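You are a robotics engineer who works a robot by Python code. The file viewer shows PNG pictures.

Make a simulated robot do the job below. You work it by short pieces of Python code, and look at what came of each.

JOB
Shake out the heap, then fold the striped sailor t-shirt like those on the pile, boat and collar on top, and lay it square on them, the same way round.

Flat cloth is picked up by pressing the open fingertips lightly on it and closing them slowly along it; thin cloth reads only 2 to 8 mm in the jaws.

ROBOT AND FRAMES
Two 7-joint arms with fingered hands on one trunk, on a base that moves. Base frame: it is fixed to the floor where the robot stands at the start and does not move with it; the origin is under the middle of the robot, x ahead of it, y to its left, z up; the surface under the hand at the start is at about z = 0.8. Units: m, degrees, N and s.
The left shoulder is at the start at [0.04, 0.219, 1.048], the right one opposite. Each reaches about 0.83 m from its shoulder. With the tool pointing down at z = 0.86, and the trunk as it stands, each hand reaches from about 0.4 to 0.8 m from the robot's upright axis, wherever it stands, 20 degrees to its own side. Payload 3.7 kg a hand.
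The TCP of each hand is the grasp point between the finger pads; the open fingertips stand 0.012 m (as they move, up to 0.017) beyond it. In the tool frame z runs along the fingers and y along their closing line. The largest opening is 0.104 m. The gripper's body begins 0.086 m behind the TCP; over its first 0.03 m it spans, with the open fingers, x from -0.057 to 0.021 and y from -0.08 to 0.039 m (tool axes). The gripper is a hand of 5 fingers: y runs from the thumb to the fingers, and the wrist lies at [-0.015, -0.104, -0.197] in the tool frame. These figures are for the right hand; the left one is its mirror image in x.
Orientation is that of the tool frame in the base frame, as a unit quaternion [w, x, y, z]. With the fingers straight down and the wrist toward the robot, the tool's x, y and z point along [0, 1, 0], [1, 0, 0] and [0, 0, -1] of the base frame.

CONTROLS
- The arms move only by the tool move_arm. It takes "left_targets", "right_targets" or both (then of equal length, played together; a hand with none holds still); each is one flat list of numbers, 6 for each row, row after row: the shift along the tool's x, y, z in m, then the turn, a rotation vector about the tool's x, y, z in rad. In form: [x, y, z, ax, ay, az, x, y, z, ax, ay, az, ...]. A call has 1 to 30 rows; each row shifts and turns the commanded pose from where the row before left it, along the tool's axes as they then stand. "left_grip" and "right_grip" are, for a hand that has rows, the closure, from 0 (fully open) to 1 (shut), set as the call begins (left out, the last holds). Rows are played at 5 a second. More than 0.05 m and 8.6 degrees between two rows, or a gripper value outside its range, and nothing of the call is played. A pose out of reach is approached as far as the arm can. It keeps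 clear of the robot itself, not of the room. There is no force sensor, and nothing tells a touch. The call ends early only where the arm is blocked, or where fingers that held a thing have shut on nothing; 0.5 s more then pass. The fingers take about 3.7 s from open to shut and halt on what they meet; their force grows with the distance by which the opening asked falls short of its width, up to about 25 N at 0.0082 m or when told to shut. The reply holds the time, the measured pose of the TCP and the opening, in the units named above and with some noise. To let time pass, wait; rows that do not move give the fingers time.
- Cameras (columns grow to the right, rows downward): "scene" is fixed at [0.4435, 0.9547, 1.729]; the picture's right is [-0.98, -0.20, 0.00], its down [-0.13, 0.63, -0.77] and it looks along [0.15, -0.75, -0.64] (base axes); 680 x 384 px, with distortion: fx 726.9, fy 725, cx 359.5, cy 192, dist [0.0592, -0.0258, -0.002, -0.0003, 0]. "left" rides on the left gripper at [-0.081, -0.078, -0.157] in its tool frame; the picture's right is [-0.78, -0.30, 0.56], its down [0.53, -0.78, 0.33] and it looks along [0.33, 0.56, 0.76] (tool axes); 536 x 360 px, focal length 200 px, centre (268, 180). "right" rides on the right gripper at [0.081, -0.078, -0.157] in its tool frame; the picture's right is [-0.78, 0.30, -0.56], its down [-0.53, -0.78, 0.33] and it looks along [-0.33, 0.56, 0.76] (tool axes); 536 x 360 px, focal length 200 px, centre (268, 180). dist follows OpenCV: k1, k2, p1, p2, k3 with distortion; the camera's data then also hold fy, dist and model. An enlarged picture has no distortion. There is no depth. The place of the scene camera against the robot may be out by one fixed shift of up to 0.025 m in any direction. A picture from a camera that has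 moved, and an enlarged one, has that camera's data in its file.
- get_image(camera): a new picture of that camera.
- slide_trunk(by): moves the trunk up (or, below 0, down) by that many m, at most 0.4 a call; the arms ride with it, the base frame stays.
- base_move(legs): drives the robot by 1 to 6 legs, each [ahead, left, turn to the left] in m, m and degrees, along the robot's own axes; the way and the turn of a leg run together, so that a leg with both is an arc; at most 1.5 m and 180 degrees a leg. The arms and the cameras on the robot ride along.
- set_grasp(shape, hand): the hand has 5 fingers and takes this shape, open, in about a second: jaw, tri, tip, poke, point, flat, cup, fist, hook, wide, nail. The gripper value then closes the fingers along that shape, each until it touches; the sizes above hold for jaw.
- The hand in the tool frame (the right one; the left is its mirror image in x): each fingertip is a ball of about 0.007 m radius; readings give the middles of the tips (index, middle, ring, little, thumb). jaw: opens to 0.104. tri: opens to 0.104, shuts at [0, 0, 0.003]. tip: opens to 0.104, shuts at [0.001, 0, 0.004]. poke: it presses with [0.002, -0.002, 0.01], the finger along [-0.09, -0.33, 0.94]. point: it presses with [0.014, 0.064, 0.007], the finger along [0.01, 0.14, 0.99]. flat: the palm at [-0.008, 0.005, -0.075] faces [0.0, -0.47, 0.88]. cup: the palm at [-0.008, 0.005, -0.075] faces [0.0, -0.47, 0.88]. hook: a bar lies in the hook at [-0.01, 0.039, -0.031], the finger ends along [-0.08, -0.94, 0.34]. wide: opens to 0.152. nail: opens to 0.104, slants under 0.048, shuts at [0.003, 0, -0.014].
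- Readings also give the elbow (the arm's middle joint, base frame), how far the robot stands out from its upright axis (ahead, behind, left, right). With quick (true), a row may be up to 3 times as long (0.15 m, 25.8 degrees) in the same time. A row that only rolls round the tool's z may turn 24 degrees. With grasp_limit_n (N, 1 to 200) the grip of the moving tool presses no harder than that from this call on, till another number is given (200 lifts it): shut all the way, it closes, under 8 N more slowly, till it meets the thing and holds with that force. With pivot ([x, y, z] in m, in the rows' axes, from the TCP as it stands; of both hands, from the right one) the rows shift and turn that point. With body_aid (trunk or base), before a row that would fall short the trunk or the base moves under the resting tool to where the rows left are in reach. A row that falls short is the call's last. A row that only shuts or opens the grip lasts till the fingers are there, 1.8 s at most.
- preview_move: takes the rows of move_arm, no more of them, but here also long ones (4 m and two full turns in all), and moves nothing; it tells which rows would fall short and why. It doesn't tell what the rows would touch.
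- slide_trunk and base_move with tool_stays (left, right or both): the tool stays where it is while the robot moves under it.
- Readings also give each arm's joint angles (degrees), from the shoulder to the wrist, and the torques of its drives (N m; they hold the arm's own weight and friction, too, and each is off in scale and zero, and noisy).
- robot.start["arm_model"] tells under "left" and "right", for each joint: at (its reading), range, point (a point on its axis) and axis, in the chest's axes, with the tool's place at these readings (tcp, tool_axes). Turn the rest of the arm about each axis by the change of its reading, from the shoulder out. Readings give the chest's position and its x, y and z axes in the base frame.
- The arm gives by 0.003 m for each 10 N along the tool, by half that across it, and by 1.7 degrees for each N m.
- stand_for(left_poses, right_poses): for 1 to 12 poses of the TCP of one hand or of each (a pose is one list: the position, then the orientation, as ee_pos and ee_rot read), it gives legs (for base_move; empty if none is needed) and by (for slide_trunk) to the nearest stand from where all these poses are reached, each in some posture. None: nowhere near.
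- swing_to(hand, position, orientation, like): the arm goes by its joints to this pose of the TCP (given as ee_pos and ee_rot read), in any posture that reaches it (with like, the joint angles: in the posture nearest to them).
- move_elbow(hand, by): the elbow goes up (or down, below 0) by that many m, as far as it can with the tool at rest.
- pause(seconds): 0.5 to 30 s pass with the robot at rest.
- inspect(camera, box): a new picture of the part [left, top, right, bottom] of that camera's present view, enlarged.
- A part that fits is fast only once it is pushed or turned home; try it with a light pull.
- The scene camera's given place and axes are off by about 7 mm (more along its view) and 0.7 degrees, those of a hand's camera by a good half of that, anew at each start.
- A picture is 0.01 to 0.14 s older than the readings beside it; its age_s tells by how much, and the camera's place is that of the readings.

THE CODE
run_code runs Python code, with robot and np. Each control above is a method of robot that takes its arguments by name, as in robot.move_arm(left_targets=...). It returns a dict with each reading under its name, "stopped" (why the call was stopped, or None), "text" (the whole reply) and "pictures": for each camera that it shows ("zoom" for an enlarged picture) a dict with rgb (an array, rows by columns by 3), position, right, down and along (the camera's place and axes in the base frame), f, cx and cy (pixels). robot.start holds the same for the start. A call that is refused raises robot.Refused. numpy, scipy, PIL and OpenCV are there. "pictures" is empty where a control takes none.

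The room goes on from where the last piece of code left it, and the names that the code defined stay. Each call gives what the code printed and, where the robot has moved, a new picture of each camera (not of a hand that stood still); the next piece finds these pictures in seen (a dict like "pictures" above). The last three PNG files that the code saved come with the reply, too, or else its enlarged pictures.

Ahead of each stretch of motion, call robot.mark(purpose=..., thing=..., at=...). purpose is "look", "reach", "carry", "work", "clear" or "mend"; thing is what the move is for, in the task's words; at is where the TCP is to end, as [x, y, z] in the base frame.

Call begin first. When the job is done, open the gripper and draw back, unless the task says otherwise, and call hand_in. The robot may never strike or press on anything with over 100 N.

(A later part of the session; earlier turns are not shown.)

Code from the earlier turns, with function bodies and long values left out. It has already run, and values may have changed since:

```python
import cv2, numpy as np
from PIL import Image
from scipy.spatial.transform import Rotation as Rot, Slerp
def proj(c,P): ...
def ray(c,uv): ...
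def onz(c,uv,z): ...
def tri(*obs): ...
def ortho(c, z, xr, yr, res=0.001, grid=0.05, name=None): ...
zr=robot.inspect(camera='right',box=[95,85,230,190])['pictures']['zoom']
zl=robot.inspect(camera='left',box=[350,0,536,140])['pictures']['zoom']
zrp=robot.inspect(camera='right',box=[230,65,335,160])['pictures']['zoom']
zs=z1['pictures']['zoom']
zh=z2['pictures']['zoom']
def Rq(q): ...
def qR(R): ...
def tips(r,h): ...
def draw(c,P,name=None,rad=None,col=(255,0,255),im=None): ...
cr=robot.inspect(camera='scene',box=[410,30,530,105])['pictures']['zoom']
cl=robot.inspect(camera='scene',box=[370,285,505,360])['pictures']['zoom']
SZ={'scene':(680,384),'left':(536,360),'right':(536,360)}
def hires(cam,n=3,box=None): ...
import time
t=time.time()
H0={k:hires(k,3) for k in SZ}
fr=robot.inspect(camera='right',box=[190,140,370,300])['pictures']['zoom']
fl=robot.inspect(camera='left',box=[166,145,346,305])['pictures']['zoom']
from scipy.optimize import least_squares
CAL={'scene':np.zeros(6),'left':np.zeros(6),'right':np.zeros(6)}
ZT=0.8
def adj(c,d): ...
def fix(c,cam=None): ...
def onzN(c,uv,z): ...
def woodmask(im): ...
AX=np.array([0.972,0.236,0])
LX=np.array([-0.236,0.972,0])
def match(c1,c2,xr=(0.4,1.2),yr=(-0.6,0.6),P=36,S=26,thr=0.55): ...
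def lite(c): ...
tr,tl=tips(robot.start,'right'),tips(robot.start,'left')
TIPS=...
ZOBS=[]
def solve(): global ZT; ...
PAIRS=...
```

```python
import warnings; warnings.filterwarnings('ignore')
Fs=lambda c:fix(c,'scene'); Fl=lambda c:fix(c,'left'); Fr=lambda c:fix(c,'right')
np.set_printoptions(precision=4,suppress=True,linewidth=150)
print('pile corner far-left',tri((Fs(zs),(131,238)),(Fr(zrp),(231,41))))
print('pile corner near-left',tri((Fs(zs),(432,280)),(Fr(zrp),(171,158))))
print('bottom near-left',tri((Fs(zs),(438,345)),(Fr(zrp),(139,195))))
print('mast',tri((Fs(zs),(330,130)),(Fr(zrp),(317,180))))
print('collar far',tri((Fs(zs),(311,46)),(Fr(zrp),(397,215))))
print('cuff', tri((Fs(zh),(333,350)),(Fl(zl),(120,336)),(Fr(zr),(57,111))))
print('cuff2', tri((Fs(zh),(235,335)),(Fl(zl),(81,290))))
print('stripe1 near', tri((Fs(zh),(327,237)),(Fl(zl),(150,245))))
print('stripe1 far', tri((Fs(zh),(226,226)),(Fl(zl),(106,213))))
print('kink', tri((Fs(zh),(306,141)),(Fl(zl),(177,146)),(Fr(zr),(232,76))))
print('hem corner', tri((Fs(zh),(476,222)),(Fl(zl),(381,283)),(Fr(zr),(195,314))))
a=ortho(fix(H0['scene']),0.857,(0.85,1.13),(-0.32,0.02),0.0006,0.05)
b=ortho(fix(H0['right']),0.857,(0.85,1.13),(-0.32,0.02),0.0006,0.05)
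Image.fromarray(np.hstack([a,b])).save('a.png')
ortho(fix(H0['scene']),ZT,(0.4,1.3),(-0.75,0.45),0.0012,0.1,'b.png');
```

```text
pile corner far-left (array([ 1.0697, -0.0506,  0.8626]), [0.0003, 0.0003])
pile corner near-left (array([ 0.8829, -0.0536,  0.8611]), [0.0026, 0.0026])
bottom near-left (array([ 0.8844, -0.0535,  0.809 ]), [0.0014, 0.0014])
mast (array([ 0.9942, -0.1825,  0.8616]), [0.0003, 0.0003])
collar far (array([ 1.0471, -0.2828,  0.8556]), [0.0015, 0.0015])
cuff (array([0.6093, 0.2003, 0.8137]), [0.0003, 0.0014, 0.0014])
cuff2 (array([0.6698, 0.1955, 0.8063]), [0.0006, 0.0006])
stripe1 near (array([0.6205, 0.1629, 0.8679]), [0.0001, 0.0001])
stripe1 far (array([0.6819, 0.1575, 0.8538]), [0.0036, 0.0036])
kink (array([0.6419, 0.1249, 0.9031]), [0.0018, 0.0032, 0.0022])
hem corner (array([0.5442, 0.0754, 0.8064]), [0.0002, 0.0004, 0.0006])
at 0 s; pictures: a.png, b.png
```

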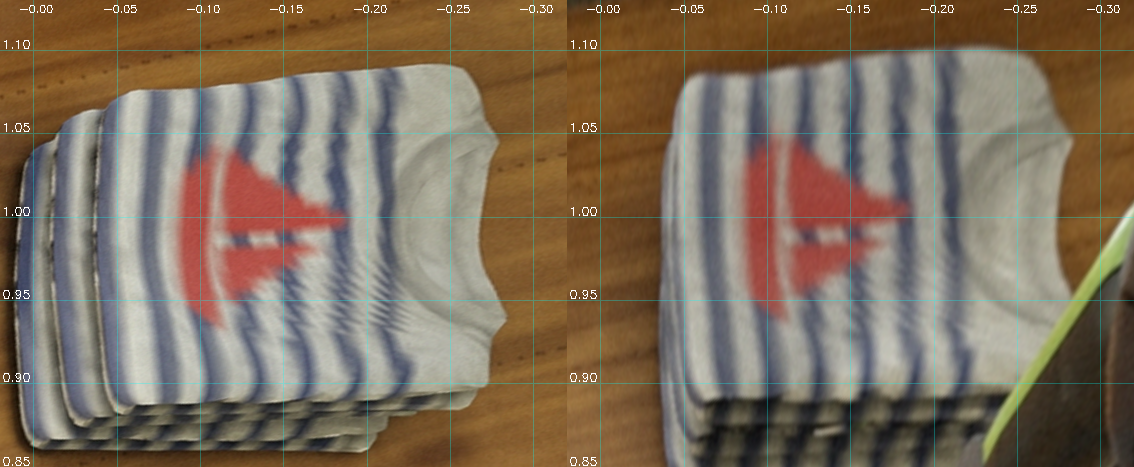

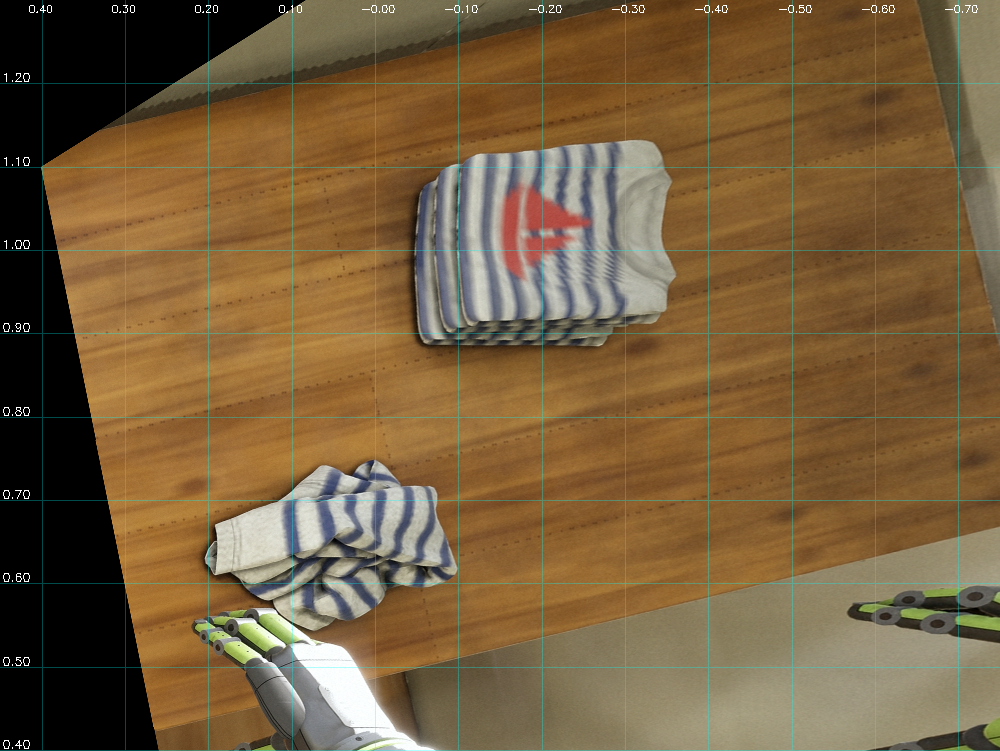

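```python
AM=robot.start['arm_model']
def fk(h,q):
    m=AM[h]; R=np.eye(3); t=np.zeros(3); pts=[]; axs=[]
    for i in range(7):
        p=np.array(m['point'][i]); a=np.array(m['axis'][i]); a=a/np.linalg.norm(a)
        pts.append(R@p+t); axs.append(R@a)
        Ri=Rot.from_rotvec(a*np.radians(q[i]-m['at'][i])).as_matrix()
        t=t+R@(p-Ri@p); R=R@Ri
    return R@np.array(m['tcp'])+t, R@np.array(m['tool_axes']).T, np.array(pts), np.array(axs)
def ik(h,p,R,q0,n=60):
    m=AM[h]; lo,hi=np.array(m['range']).T; q=np.array(q0,float); Rm=R.as_matrix(); mid=(lo+hi)/2
    for it in range(n):
        t,Rt,pts,axs=fk(h,q)
        e=np.r_[p-t,0.3*Rot.from_matrix(Rm@Rt.T).as_rotvec()]
        J=np.vstack([np.cross(axs,t-pts).T,0.3*axs.T])
        Ji=J.T@np.linalg.inv(J@J.T+1e-4*np.eye(6))
        g=-((q-mid)/((hi-lo)/2))**5*0.15*(it<n-10)
        dq=Ji@e+(np.eye(7)-Ji@J)@g
        dq*=min(1,0.25/max(1e-9,np.abs(dq).max()))
        q=np.clip(q+np.degrees(dq),lo+2,hi-2)
    return q,np.linalg.norm(e),pts
R0=Rot.from_matrix(np.array([[0,1,0],[1,0,0],[0,0,-1.]]).T)
def ori(yaw=0,pitch=0,roll=0):
    # pitch>0 tips the fingers toward the tool's +y (ahead); roll>0 tips them to the left
    return Rot.from_euler('z',yaw,degrees=True)*Rot.from_euler('x',roll,degrees=True)*Rot.from_euler('y',-pitch,degrees=True)*R0
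print(fk('left',AM['left']['at'])[:2])
for zc in (1.05,1.2):
  for yaw in (0,-45,-90,-135,45,90):
    print('chest',zc,'yaw',yaw)
    for y in (0.3,0.1,-0.1):
        s=''
        for x in np.arange(0.25,0.91,0.05):
            q,e,_=ik('left',np.array([x,y,0.815-zc]),ori(yaw),AM['left']['at'],40)
            s+=' %.2f'%x if e<0.003 else '  -- '
        print('  y',y,s)
```

```text
(array([ 0.4604,  0.3648, -0.0186]), array([[ 0.0064,  1.    ,  0.0062],
       [ 1.    , -0.0064, -0.0004],
       [-0.0003,  0.0062, -1.    ]]))
chest 1.05 yaw 0
  y 0.3   --   --   --  0.40 0.45 0.50 0.55 0.60 0.65 0.70  --   --   --   -- 
  y 0.1   --   --   --  0.40 0.45 0.50 0.55 0.60 0.65 0.70  --   --   --   -- 
  y -0.1  0.25 0.30 0.35 0.40 0.45 0.50 0.55 0.60 0.65  --   --   --   --   -- 
chest 1.05 yaw -45
  y 0.3   --  0.30 0.35 0.40 0.45 0.50 0.55 0.60 0.65  --   --   --   --   -- 
  y 0.1   --   --  0.35 0.40 0.45 0.50 0.55 0.60 0.65 0.70  --   --   --   -- 
  y -0.1  0.25 0.30 0.35 0.40 0.45 0.50 0.55 0.60 0.65  --   --   --   --   -- 
chest 1.05 yaw -90
  y 0.3  0.25 0.30 0.35 0.40 0.45 0.50 0.55 0.60  --   --   --   --   --   -- 
  y 0.1   --  0.30 0.35 0.40 0.45 0.50 0.55 0.60  --   --   --   --   --   -- 
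  y -0.1  0.25 0.30 0.35 0.40 0.45 0.50 0.55  --   --   --   --   --   --   -- 
chest 1.05 yaw -135
  y 0.3  0.25 0.30 0.35 0.40 0.45 0.50  --   --   --   --   --   --   --   -- 
  y 0.1  0.25 0.30 0.35 0.40 0.45 0.50 0.55  --   --   --   --   --   --   -- 
  y -0.1  0.25 0.30 0.35 0.40 0.45 0.50  --   --   --   --   --   --   --   -- 
chest 1.05 yaw 45
  y 0.3   --   --   --  0.40 0.45 0.50 0.55 0.60 0.65 0.70  --   --   --   -- 
  y 0.1   --  0.30 0.35 0.40 0.45 0.50 0.55 0.60 0.65 0.70  --   --   --   -- 
  y -0.1   --   --  0.35 0.40 0.45 0.50 0.55  --   --   --   --   --   --   -- 
chest 1.05 yaw 90
  y 0.3   --   --  0.35 0.40 0.45 0.50 0.55 0.60 0.65  --   --   --   --   -- 
  y 0.1   --   --   --   --  0.45 0.50 0.55  --   --   --   --   --   --   -- 
  y -0.1   --   --   --   --   --   --   --   --   --   --   --   --   --   -- 
chest 1.2 yaw 0
  y 0.3   --  0.30 0.35 0.40 0.45 0.50 0.55 0.60 0.65 0.70  --   --   --   -- 
  y 0.1  0.25 0.30 0.35 0.40 0.45 0.50 0.55 0.60 0.65 0.70  --   --   --   -- 
  y -0.1   --  0.30 0.35 0.40 0.45 0.50 0.55 0.60  --   --   --   --   --   -- 
chest 1.2 yaw -45
  y 0.3  0.25 0.30 0.35 0.40 0.45 0.50 0.55 0.60 0.65  --   --   --   --   -- 
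  y 0.1  0.25 0.30 0.35 0.40 0.45 0.50 0.55 0.60 0.65  --   --   --   --   -- 
  y -0.1  0.25 0.30 0.35 0.40 0.45 0.50 0.55 0.60  --   --   --   --   --   -- 
chest 1.2 yaw -90
  y 0.3  0.25 0.30 0.35 0.40 0.45 0.50 0.55  --   --   --   --   --   --   -- 
  y 0.1  0.25 0.30 0.35 0.40 0.45 0.50 0.55 0.60  --   --   --   --   --   -- 
  y -0.1  0.25 0.30 0.35 0.40 0.45 0.50 0.55  --   --   --   --   --   --   -- 
chest 1.2 yaw -135
  y 0.3  0.25 0.30 0.35 0.40 0.45 0.50  --   --   --   --   --   --   --   -- 
  y 0.1  0.25 0.30 0.35 0.40 0.45 0.50  --   --   --   --   --   --   --   -- 
  y -0.1  0.25 0.30 0.35 0.40 0.45  --   --   --   --   --   --   --   --   -- 
chest 1.2 yaw 45
  y 0.3   --  0.30 0.35 0.40 0.45 0.50 0.55 0.60 0.65 0.70  --   --   --   -- 
  y 0.1   --   --   --   --  0.45 0.50 0.55 0.60 0.65  --   --   --   --   -- 
  y -0.1   --   --   --   --  0.45 0.50  --   --   --   --   --   --   --   -- 
chest 1.2 yaw 90
  y 0.3   --   --   --   --  0.45 0.50 0.55 0.60  --   --   --   --   --   -- 
  y 0.1   --   --   --   --  0.45  --  0.55  --   --   --   --   --   --   -- 
  y -0.1   --   --   --   --   --   --   --   --   --   --   --   --   --   --
at 0 s; pictures: none, as the robot has not moved
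```

```python
Image.fromarray(H0['left']['rgb']).save('a.png'); Image.fromarray(H0['right']['rgb']).save('b.png'); Image.fromarray(cv2.resize(H0['scene']['rgb'],None,fx=0.75,fy=0.75,interpolation=cv2.INTER_AREA)).save('c.png')
```

```text
at 0 s; pictures: a.png, b.png, c.png
```

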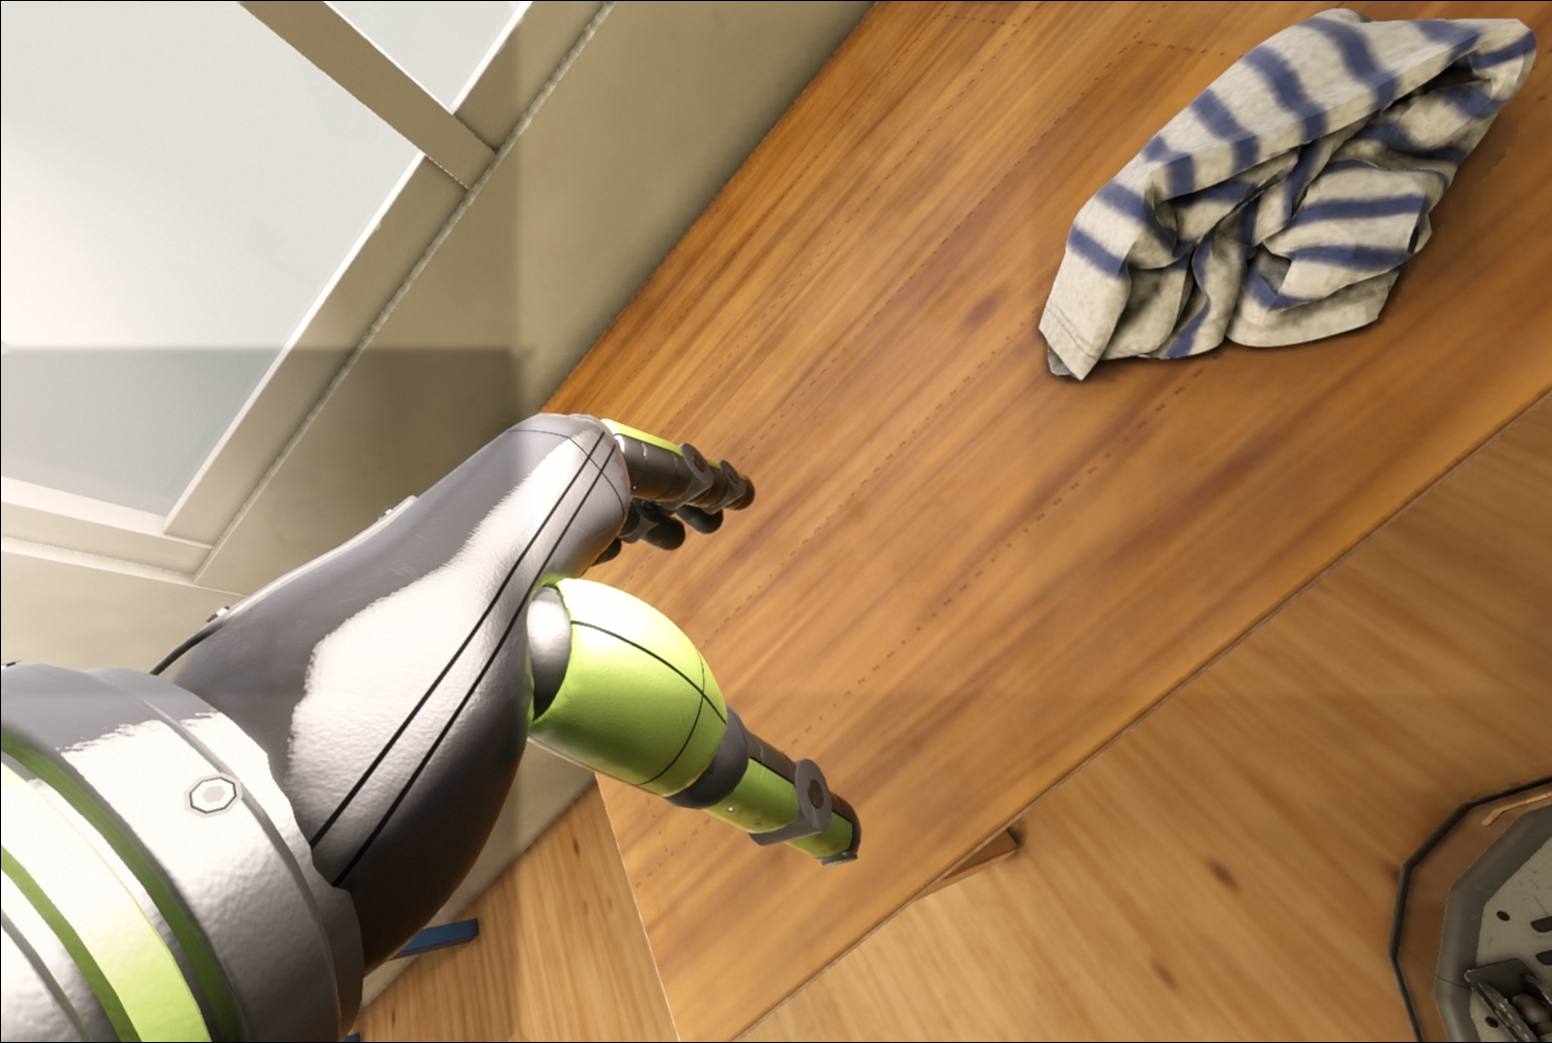

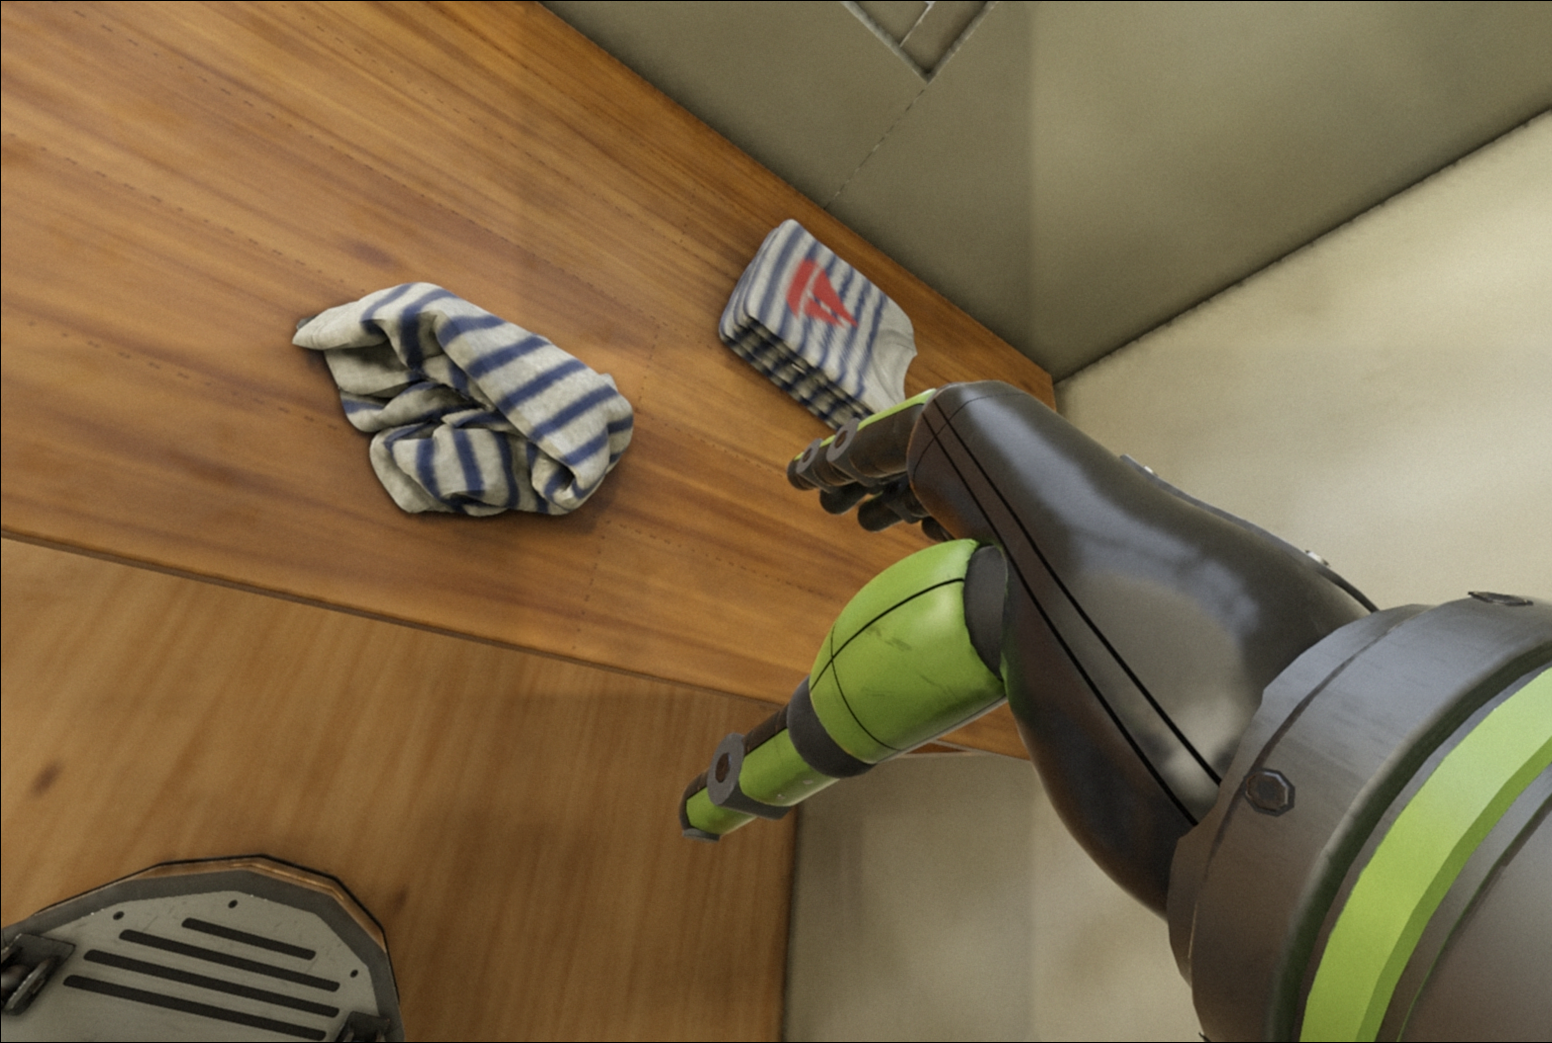

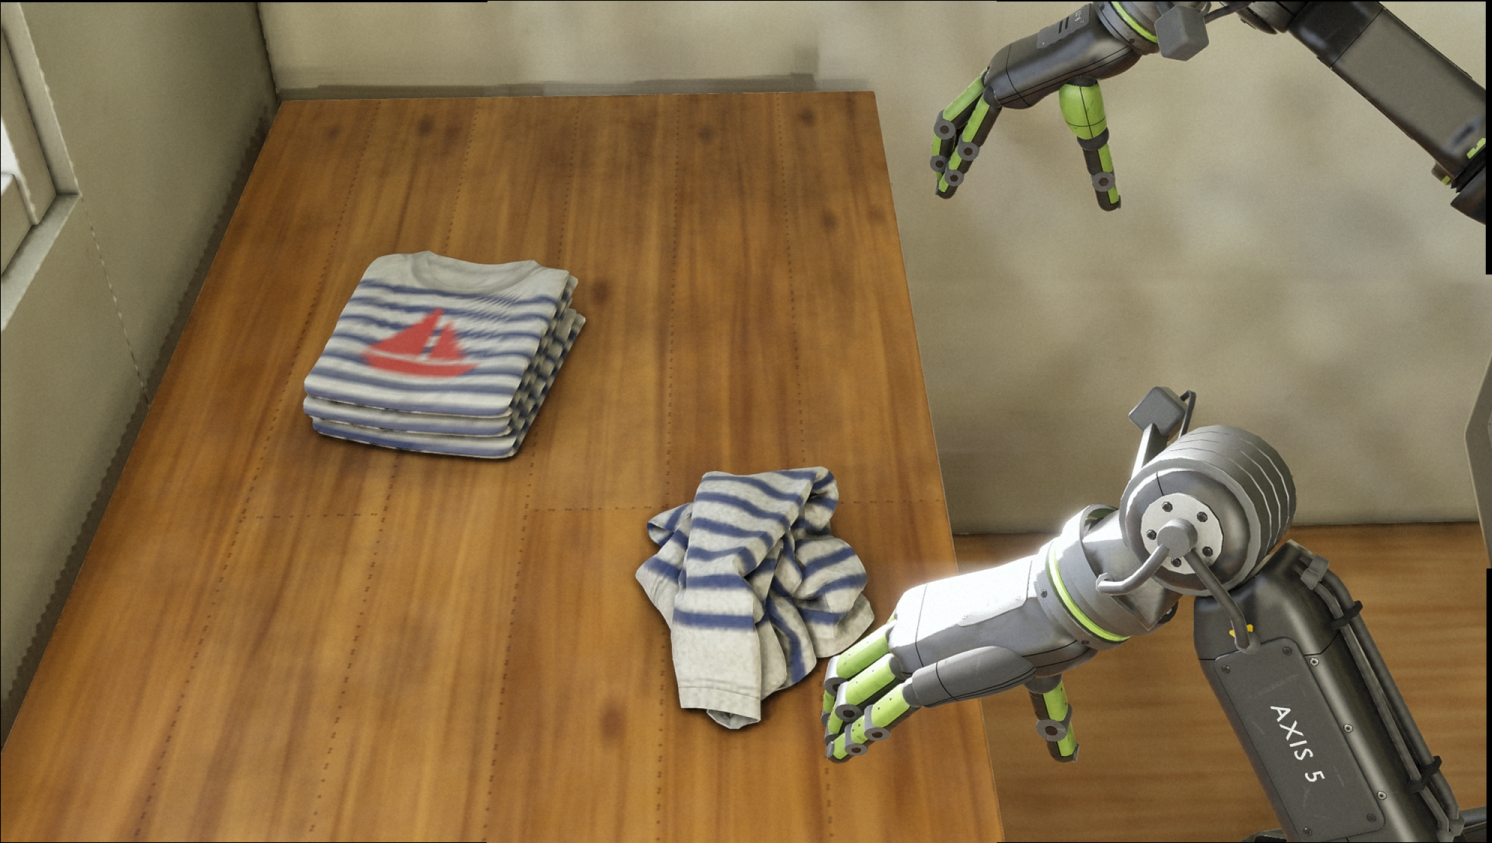

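```python
from scipy.interpolate import CubicSpline, PchipInterpolator
from scipy.spatial.transform import RotationSpline
HD=13.6
def T(a,l,z): return AX*a+LX*l+np.array([0,0,z])
def toT(p): p=np.asarray(p); return np.stack([p@AX,p@LX,p[...,2]],-1)
AX=np.array([np.cos(np.radians(HD)),np.sin(np.radians(HD)),0]); LX=np.array([-AX[1],AX[0],0])
RT=Rot.from_euler('z',HD,degrees=True)
def oT(yaw=0,pitch=0,roll=0): return RT*ori(yaw,pitch,roll)
last=robot.start; CMD={}
def meas(h,r=None): r=r or last; return np.array(r[h+'_ee_pos']),Rq(r[h+'_ee_rot'])
def sync():
    for h in('left','right'): CMD[h]=meas(h)
sync()
def rep(r):
    print('t',r['clock'],'stopped',r['stopped'],'base',r['robot x, y, heading'],'chest',r['chest position'])
    for h in('left','right'):
        p,R=meas(h,r); print(' ',h,'T',toT(p),'err',(toT(p)-toT(CMD[h][0])),'ang %.1f'%np.degrees((R*CMD[h][1].inv()).magnitude()),'w',r[h+'_width'],'q',r[h+'_joint angles'],'elb',toT(r[h+'_elbow']).round(2))
def rows(h,P,start=None):
    p,R=start or CMD[h]; out=[]
    for p2,R2 in P:
        out+=list(R.inv().apply(p2-p))+list((R.inv()*R2).as_rotvec()); p,R=p2,R2
    return [float(x) for x in out]
def curve(h,via,start=None,w=None):
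    K=[start or CMD[h]]+list(via); Ps=np.array([k[0] for k in K]); Rs=Rot.concatenate([k[1] for k in K])
    d=np.maximum(np.linalg.norm(np.diff(Ps,axis=0),axis=1),(Rs[:-1].inv()*Rs[1:]).magnitude()*0.3)+1e-4 if w is None else np.array(w,float)
    s=np.r_[0,np.cumsum(d)]/d.sum()
    fp=PchipInterpolator(s,Ps) ; fr=Slerp(s,Rs)
    return lambda u:(fp(min(1,max(0,u))),fr(min(1,max(0,u))))
def ease(n,a=0.25):
    t=(np.arange(n)+0.5)/n; v=np.minimum(1,np.minimum(t,1-t)/a+0.15); return np.cumsum(v)/v.sum()
def plan(L=None,R=None,step=0.04,ang=7.5,n=None,w=None):
    F={h:curve(h,v,w=w) for h,v in(('left',L),('right',R)) if v}
    for k in range(n or 2,200):
        P={h:[f(u) for u in ease(k)] for h,f in F.items()}
        ok=True
        for h in P:
            x=np.array(rows(h,P[h])).reshape(-1,6)
            if np.linalg.norm(x[:,:3],axis=1).max()>step or np.degrees(np.linalg.norm(x[:,3:],axis=1).max())>ang: ok=False
        if ok: return P
def play(P,lg=None,rg=None,quiet=False,**kw):
    global last
    n=len(next(iter(P.values())))
    for i in range(0,n,30):
        a={h+'_targets':rows(h,P[h][i:i+30]) for h in P}
        if lg is not None: a['left_grip']=lg
        if rg is not None: a['right_grip']=rg
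        last=robot.move_arm(**a,**kw)
        for h in P: CMD[h]=P[h][i:i+30][-1]
        if last['stopped']: print(last['text']); rep(last); sync(); return last
    if not quiet: rep(last)
    return last
def preview(P):
    n=len(next(iter(P.values()))); k=max(1,int(np.ceil(n/30))); idx=sorted(set(list(range(k-1,n,k))[:29]+[n-1]))
    r=robot.preview_move(**{h+'_targets':rows(h,[P[h][i] for i in idx]) for h in P}); print(n,'rows;',r['text'] if isinstance(r,dict) else r)
def hold(hs,n=1): return {h:[CMD[h]]*n for h in hs}
def mark(purpose,thing,at): robot.mark(purpose=purpose,thing=thing,at=[float(x) for x in at])
mark('reach','the heap (striped sailor t-shirt), by its cuff',[0.651,0.157,0.855])
last=robot.slide_trunk(by=0.15)
last=robot.base_move(legs=[[0.199,0.024,13.6]]); sync(); rep(last); print(last['text'])
```

```text
t 4.6 stopped None base [0.1938, 0.0465, 13.8] chest [0.1987, 0.0483, 1.2006]
  left T [0.6675 0.3633 1.1803] err [0. 0. 0.] ang 0.0 w 0.1036 q [72.5, 64.6, -30.3, 106.6, 72.4, -102.6, 28.3] elb [0.39 0.5  1.17]
  right T [ 0.6684 -0.0741  1.268 ] err [0. 0. 0.] ang 0.0 w 0.1036 q [117.3, 26.9, -73.5, 97.0, -97.5, 102.6, -112.1] elb [ 0.5  -0.35  1.34]
clock: 4.6
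left_ee_pos: [0.5633, 0.5101, 1.1803]
left_ee_rot: [0.002, 0.623, 0.783, 0.001]
left_width: 0.1036
left_shape: jaw
left_fingertips: [[-0.0064, 0.0572, 0.0025], [0.0113, 0.0594, 0.0038], [0.0281, 0.0599, -0.0004], [0.0433, 0.0569, -0.0198], [0.0001, -0.0588, 0.0013]]
left_joint angles: [72.5, 64.6, -30.3, 106.6, 72.4, -102.6, 28.3]
left_joint torques: [10.97, 2.87, 5.2, -0.17, -0.2, 0.76, 0.09]
left_elbow: [0.26, 0.5771, 1.1722]
right_ee_pos: [0.6671, 0.0851, 1.268]
right_ee_rot: [0.0, 0.62, 0.785, 0.002]
right_width: 0.1036
right_shape: jaw
right_fingertips: [[0.0061, 0.058, 0.0031], [-0.011, 0.0583, 0.0045], [-0.0284, 0.0587, -0.0002], [-0.0431, 0.0571, -0.0192], [0.0001, -0.0593, 0.0022]]
right_joint angles: [117.3, 26.9, -73.5, 97.0, -97.5, 102.6, -112.1]
right_joint torques: [12.11, -0.32, 2.95, -3.54, -0.71, -0.27, -0.01]
right_elbow: [0.5651, -0.2211, 1.338]
trunk travel left (down, up): [-0.436, 0.035]
robot x, y, heading: [0.1938, 0.0465, 13.8]
stands out: [0.54, 0.32, 0.58, 0.41]
chest position: [0.1987, 0.0483, 1.2006]
chest axes: [[0.973, 0.2307, -0.0016], [-0.2307, 0.973, -0.0008], [0.0014, 0.0011, 1.0]]
at 5 s; pictures: scene, right, left
```

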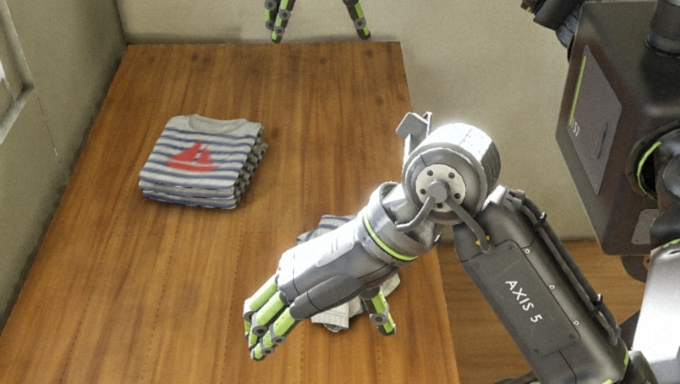

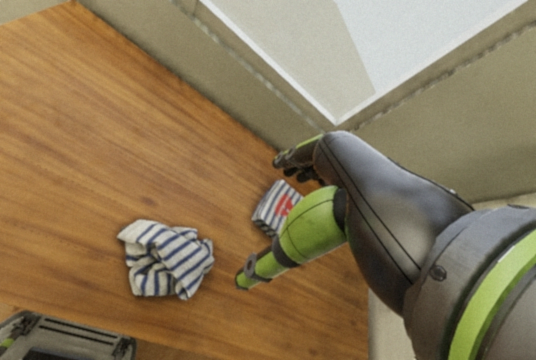

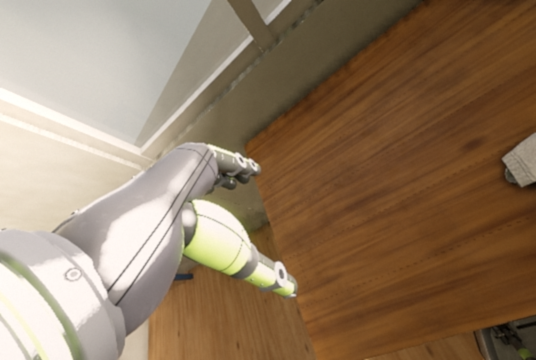

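```python
H1={k:hires(k,3) for k in('left','right')}
H1['left']['shot']='L1'; H1['right']['shot']='R1'
for k in H1:
    m=match(H0['scene'],H1[k],S=14,thr=0.45); print(k,len(m))
    if len(m)>5: PAIRS.append((lite(H0['scene']),lite(H1[k]),m))
m=match(H1['left'],H1['right'],S=14,thr=0.45); print(len(m))
if len(m)>5: PAIRS.append((lite(H1['left']),lite(H1['right']),m))
solve()
zr1=robot.inspect(camera='right',box=[105,210,235,305])['pictures']['zoom']
Image.fromarray(H1['right']['rgb'][560:,:800]).save('a.png'); Image.fromarray(cv2.resize(zr1['rgb'],None,fx=1.6,fy=1.6,interpolation=cv2.INTER_CUBIC)).save('b.png')
```

```text
left 94
right 201
202
scene L0 104 [0.0001 0.0001]
scene R0 146 [0.0001 0.0001]
left R0 128 [0.0001 0.0001]
scene L1 94 [0.     0.0001]
scene R1 201 [0.0001 0.0001]
left R1 202 [0.0001 0.0001]
{'scene': array([0.0034, 0.0014, 0.0077, 0.0129, 0.004 , 0.0013]), 'left': array([ 0.0037, -0.0021,  0.0011, -0.005 ,  0.0059, -0.0014]), 'right': array([-0.0007,  0.0038,  0.004 , -0.0102,  0.0007,  0.005 ])} ZT 0.8029 +- 0.0023 {'L0': array([-0.0002,  0.0004,  0.0004, -0.0005,  0.0004,  0.0004]), 'L1': array([-0.0005, -0.0004,  0.0004, -0.0003,  0.0008,  0.0006]), 'R0': array([ 0.0007,  0.0005, -0.0001,  0.0003,  0.0016, -0.001 ]), 'R1': array([ 0.0001, -0.0004, -0.0006, -0.    ,  0.0011, -0.0011])}
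at 5 s; pictures: a.png, b.png
```

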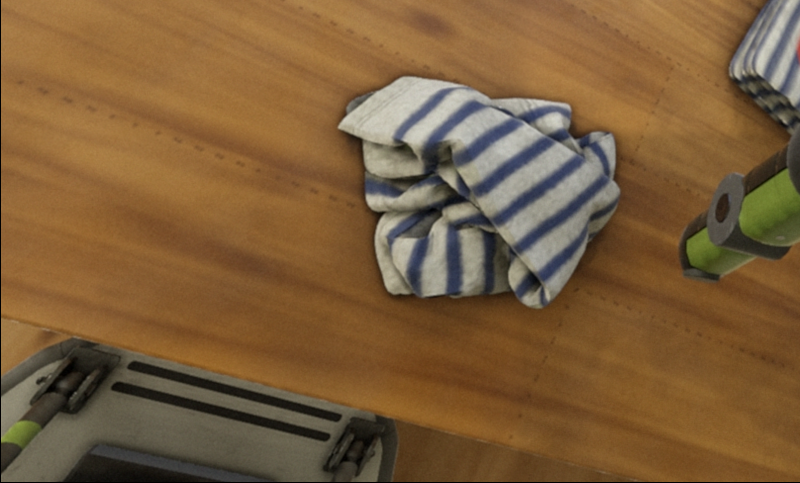

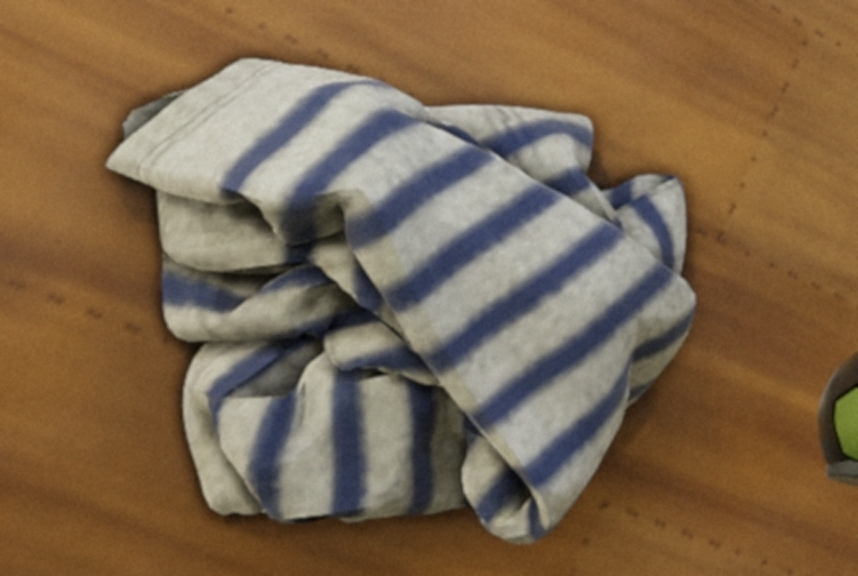

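```python
k=1.6
n1=tri((Fs(zh),(327,237)),(Fl(zl),(150,245)),(Fr(zr1),(236/k,192/k))); f1=tri((Fs(zh),(226,226)),(Fr(zr1),(362/k,82/k)))
print(n1,f1,tri((Fs(zh),(333,350)),(Fr(zr1),(107/k,165/k))),tri((Fs(zh),(235,335)),(Fr(zr1),(246/k,59/k))))
Rg=ori(0,0,-30); zg=Rg.apply([0,0,1]); print(zg)
G=np.array([0.652,0.160,0.848])
pre=G-zg*0.07
def grip(w): return float(np.clip(1-w/0.104,0,1))
P=plan(L=[(pre-zg*0.08,Rg),(pre,Rg)]); preview(P)
mark('reach','sleeve of the striped sailor t-shirt',G)
play(P,lg=grip(0.092))
```

```text
(array([0.6236, 0.1589, 0.8627]), [0.0018, 0.0019, 0.0016]) (array([0.6832, 0.1548, 0.855 ]), [0.0011, 0.0011]) (array([0.61  , 0.2006, 0.8132]), [0.0003, 0.0003]) (array([0.6701, 0.1963, 0.8076]), [0.0001, 0.0001])
[ 0.    -0.5   -0.866]
15 rows; every row is in reach
left fingertips at the last pose, as now bent (base frame): [[0.708, 0.187, 0.909], [0.71, 0.202, 0.899], [0.711, 0.218, 0.894], [0.708, 0.241, 0.903], [0.592, 0.193, 0.907]]
t 8.7 stopped None base [0.1939, 0.0466, 13.8] chest [0.1988, 0.0473, 1.2004]
  left T [0.6779 0.0351 0.9093] err [-0.0017 -0.0011  0.0007] ang 0.2 w 0.091 q [36.4, 33.5, -45.3, 110.1, 46.6, -63.1, 49.3] elb [0.42 0.38 0.99]
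  right T [ 0.6679 -0.0751  1.2682] err [-0.0005 -0.0009  0.0002] ang 0.0 w 0.1036 q [117.3, 26.9, -73.5, 97.0, -97.5, 102.7, -112.0] elb [ 0.5  -0.35  1.34]
at 9 s; pictures: scene, left
```

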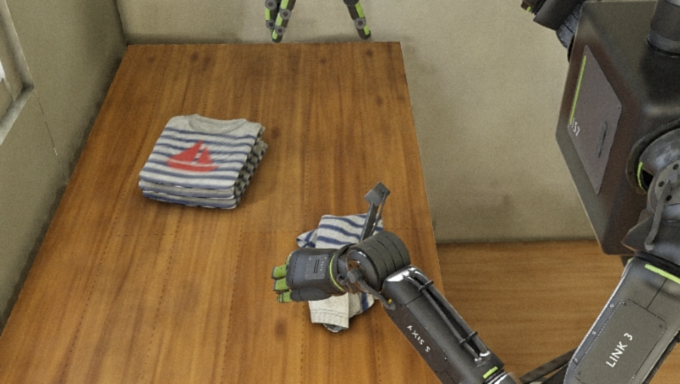

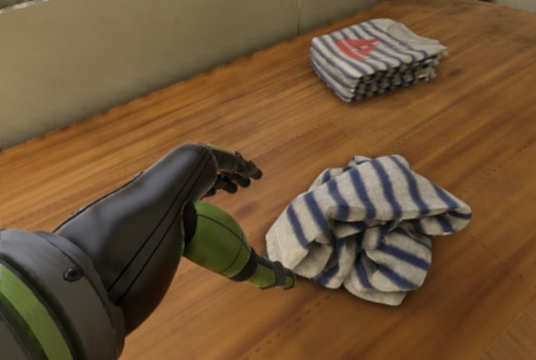

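```python
def zoom(cam,box): 
    c=robot.inspect(camera=cam,box=[int(b) for b in box])['pictures']['zoom']; c['cam']=cam; return fix(c)
def around(cam,p,half):
    c=fix(robot.get_image(camera=cam)['pictures'][cam],cam); u,v=proj(c,p)[0]; W,H=SZ[cam]
    hx=half*c['f']/((p-c['position'])@c['along']); hy=hx*H/W
    return zoom(cam,[max(0,u-hx),max(0,v-hy),min(W,u+hx),min(H,v+hy)])
def big(im,k=1.7): return cv2.resize(im,None,fx=k,fy=k,interpolation=cv2.INTER_CUBIC)
def save(im,name,k=1): Image.fromarray(big(im,k) if k!=1 else im).save(name)
print(last['left_fingertips'])
tp=G+Rg.apply(np.array(last['left_fingertips']))
c=zoom('left',[235,140,480,315]); save(draw(c,tp,None,0.007),'a.png',1.8)
c2=around('right',G,0.14); save(draw(c2,tp,None,0.007),'b.png',1.6)
```

```text
[[-0.0065, 0.0532, 0.0041], [0.0111, 0.0524, 0.0044], [0.0273, 0.0526, -0.0006], [0.0426, 0.0531, -0.017], [0.0001, -0.0538, 0.0026]]
at 9 s; pictures: a.png, b.png
```

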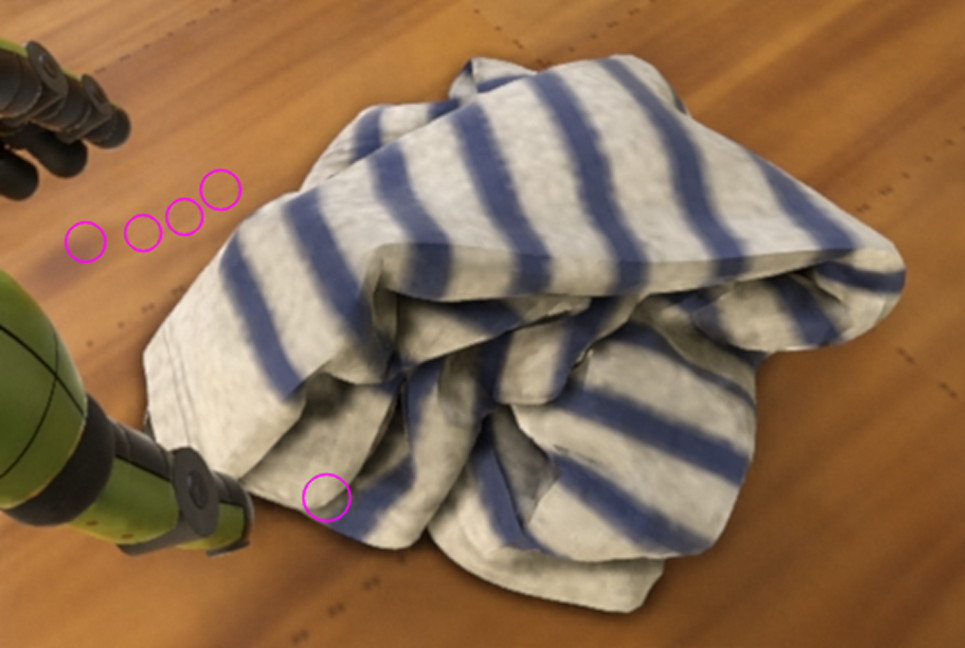

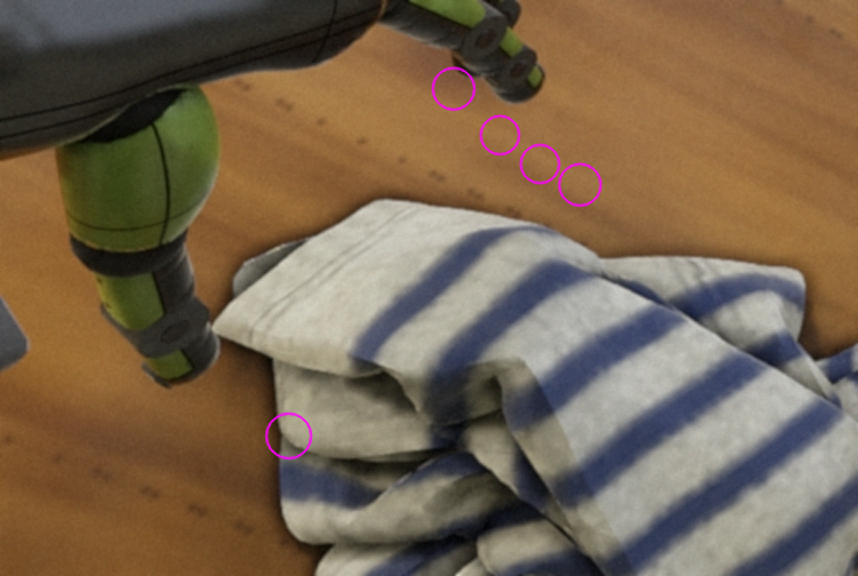

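```python
G=np.array([0.653,0.162,0.845])
play(plan(L=[(G,Rg)],step=0.025))
play(hold(['left'],1),lg=1.0)
print(last['left_fingertips'])
if last['left_width']>0.015: play(hold(['left'],4),lg=1.0)
c=zoom('left',[190,130,400,280]); save(c['rgb'],'a.png',1.6)
c2=around('right',G,0.14); save(c2['rgb'],'b.png',1.6)
```

```text
t 10.0 stopped None base [0.1939, 0.0466, 13.8] chest [0.1986, 0.0474, 1.2012]
  left T [0.6713 0.0027 0.8452] err [-0.0015 -0.0012  0.0002] ang 0.2 w 0.091 q [31.7, 28.5, -50.1, 103.8, 38.2, -55.7, 49.5] elb [0.41 0.36 0.96]
  right T [ 0.6679 -0.0751  1.2682] err [-0.0006 -0.001   0.0002] ang 0.0 w 0.1036 q [117.3, 27.0, -73.5, 97.1, -97.5, 102.6, -112.0] elb [ 0.5  -0.35  1.34]
t 14.3 stopped None base [0.1939, 0.0466, 13.8] chest [0.1985, 0.0474, 1.2012]
  left T [0.6712 0.0028 0.8455] err [-0.0016 -0.0012  0.0005] ang 0.2 w 0.0026 q [31.7, 28.5, -50.1, 103.9, 38.2, -55.8, 49.6] elb [0.41 0.36 0.96]
  right T [ 0.6679 -0.0751  1.2682] err [-0.0006 -0.001   0.0002] ang 0.0 w 0.1036 q [117.3, 27.0, -73.5, 97.1, -97.5, 102.6, -112.0] elb [ 0.5  -0.35  1.34]
[[-0.0049, -0.0034, 0.0019], [0.0095, -0.0024, 0.0025], [0.0271, -0.0013, 0.0008], [0.0433, 0.0561, -0.0185], [-0.0019, -0.0192, 0.0019]]
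at 14 s; pictures: scene, left, a.png, b.png
```

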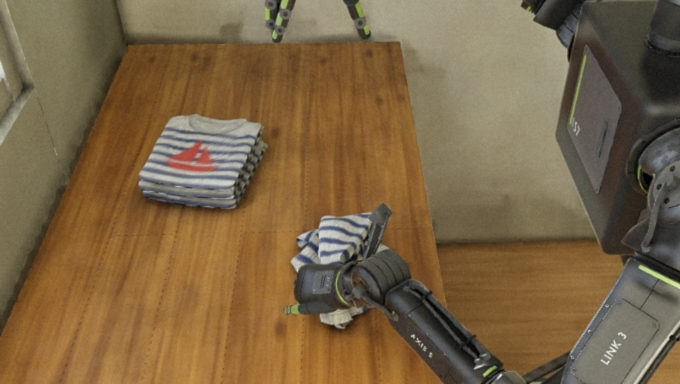

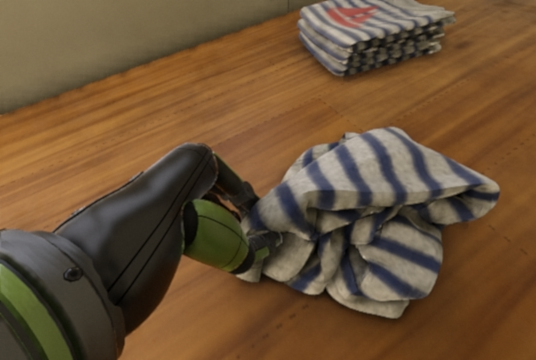

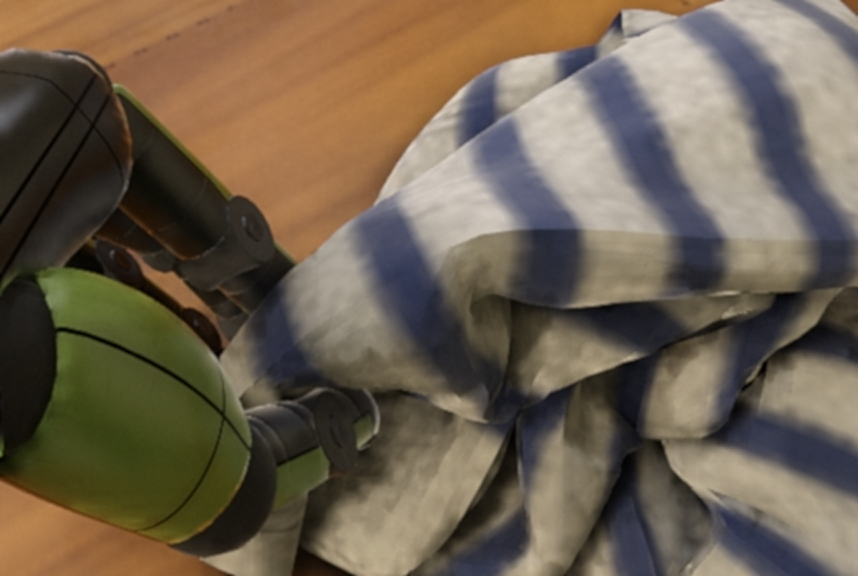

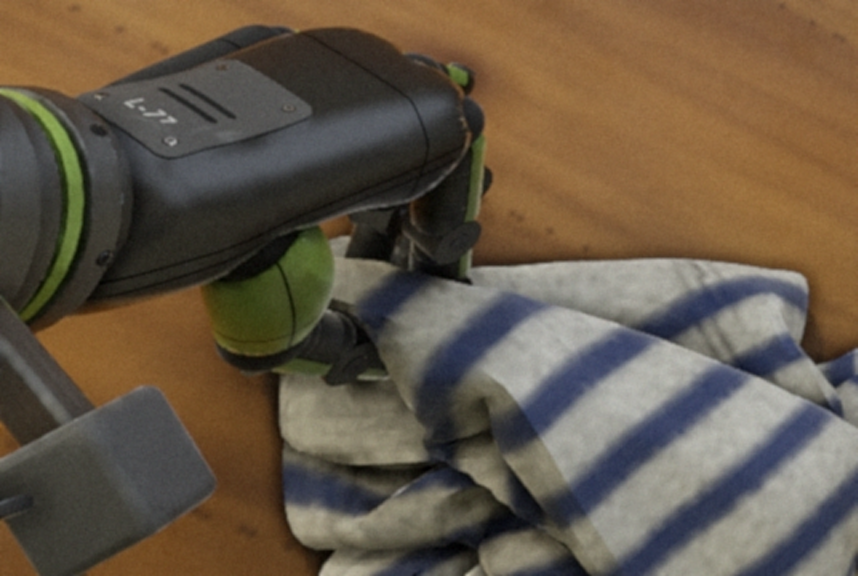

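```python
L=[(T(0.675,0.0,1.0),oT(-13,5,-22)),(T(0.69,0.0,1.25),oT(-15,25,-8)),(T(0.70,0.0,1.55),oT(-20,50,0))]
Rr=[(T(0.65,-0.18,1.265),oT(0,0,20)),(T(0.61,-0.25,1.23),oT(0,0,50)),(T(0.58,-0.25,1.18),oT(0,0,75))]
P=plan(L=L,R=Rr,step=0.04); preview(P)
mark('work','lift the heap by its sleeve to shake it out',L[-1][0])
play(P)
```

```text
22 rows; every row is in reach
left fingertips at the last pose, as now bent (base frame): [[0.678, 0.158, 1.546], [0.68, 0.172, 1.546], [0.681, 0.19, 1.549], [0.706, 0.204, 1.604], [0.668, 0.164, 1.534]]
right fingertips at the last pose, as now bent (base frame): [[0.677, -0.09, 1.184], [0.678, -0.093, 1.168], [0.68, -0.101, 1.152], [0.684, -0.123, 1.143], [0.564, -0.12, 1.179]]
t 20.0 stopped None base [0.1939, 0.0466, 13.8] chest [0.1983, 0.0462, 1.2003]
  left T [ 0.6976 -0.0008  1.5499] err [-0.0024 -0.0008 -0.0001] ang 0.3 w 0.0026 q [118.4, 11.2, -42.0, 82.0, 43.7, -86.4, 38.9] elb [0.51 0.27 1.36]
  right T [ 0.579  -0.2509  1.1798] err [-0.001  -0.0009 -0.0002] ang 0.1 w 0.1036 q [87.1, 101.8, -84.1, 123.8, -23.8, 33.4, -165.7] elb [ 0.19 -0.53  1.2 ]
at 20 s; pictures: scene, right, left
```

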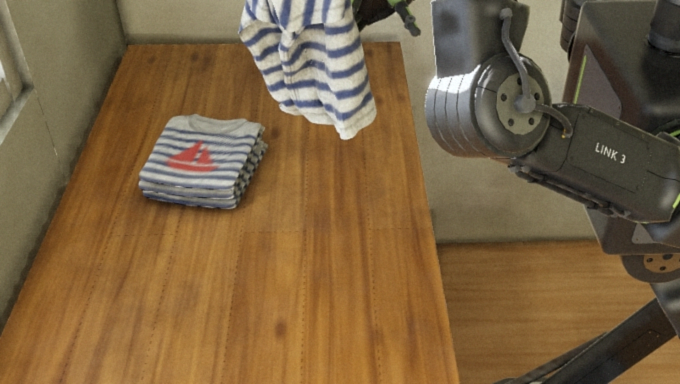

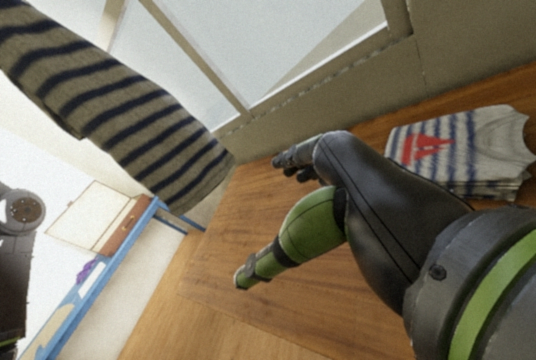

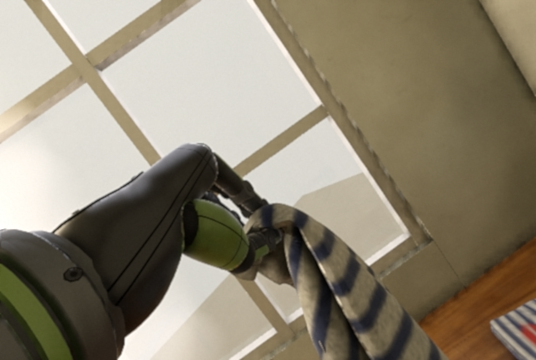

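```python
def view(c,center,up=(0,0,1),half=(0.25,0.3),px=0.0007,gamma=1.0):
    # re-render a picture as an upright view aimed at a point
    d=np.asarray(center)-c['position']; D=np.linalg.norm(d); d/=D
    r=np.cross(d,up); r/=np.linalg.norm(r); dn=np.cross(d,r)
    W,H=int(2*half[0]/px),int(2*half[1]/px); f=D/px
    U,V=np.meshgrid(np.arange(W)-W/2,np.arange(H)-H/2)
    P=c['position']+d+np.outer(U.ravel()/f,r)+np.outer(V.ravel()/f,dn)
    uv=proj(c,P).astype(np.float32)
    im=cv2.remap(np.ascontiguousarray(c['rgb']),uv[:,0].reshape(H,W),uv[:,1].reshape(H,W),cv2.INTER_CUBIC)
    if gamma!=1: im=(255*(im/255.)**gamma).astype(np.uint8)
    return dict(position=c['position'],right=r,down=dn,along=d,f=f,cx=W/2,cy=H/2,rgb=im)
s=zoom('scene',[190,0,450,150]); save(s['rgb'],'a.png',1.6)
hr=fix(hires('right',2,[0,0,260,230])); vr=view(hr,T(0.7,0,1.28),half=(0.22,0.33),gamma=0.7); save(vr['rgb'],'b.png')
l=zoom('left',[220,180,480,360]); save(l['rgb'],'c.png',1.6)
print(toT(tri((s,(405,358)),(fix(seen['right'],'right'),(190,214)))[0]))
```

```text
[0.6281 0.0025 1.1434]
at 22 s; pictures: a.png, b.png, c.png
```

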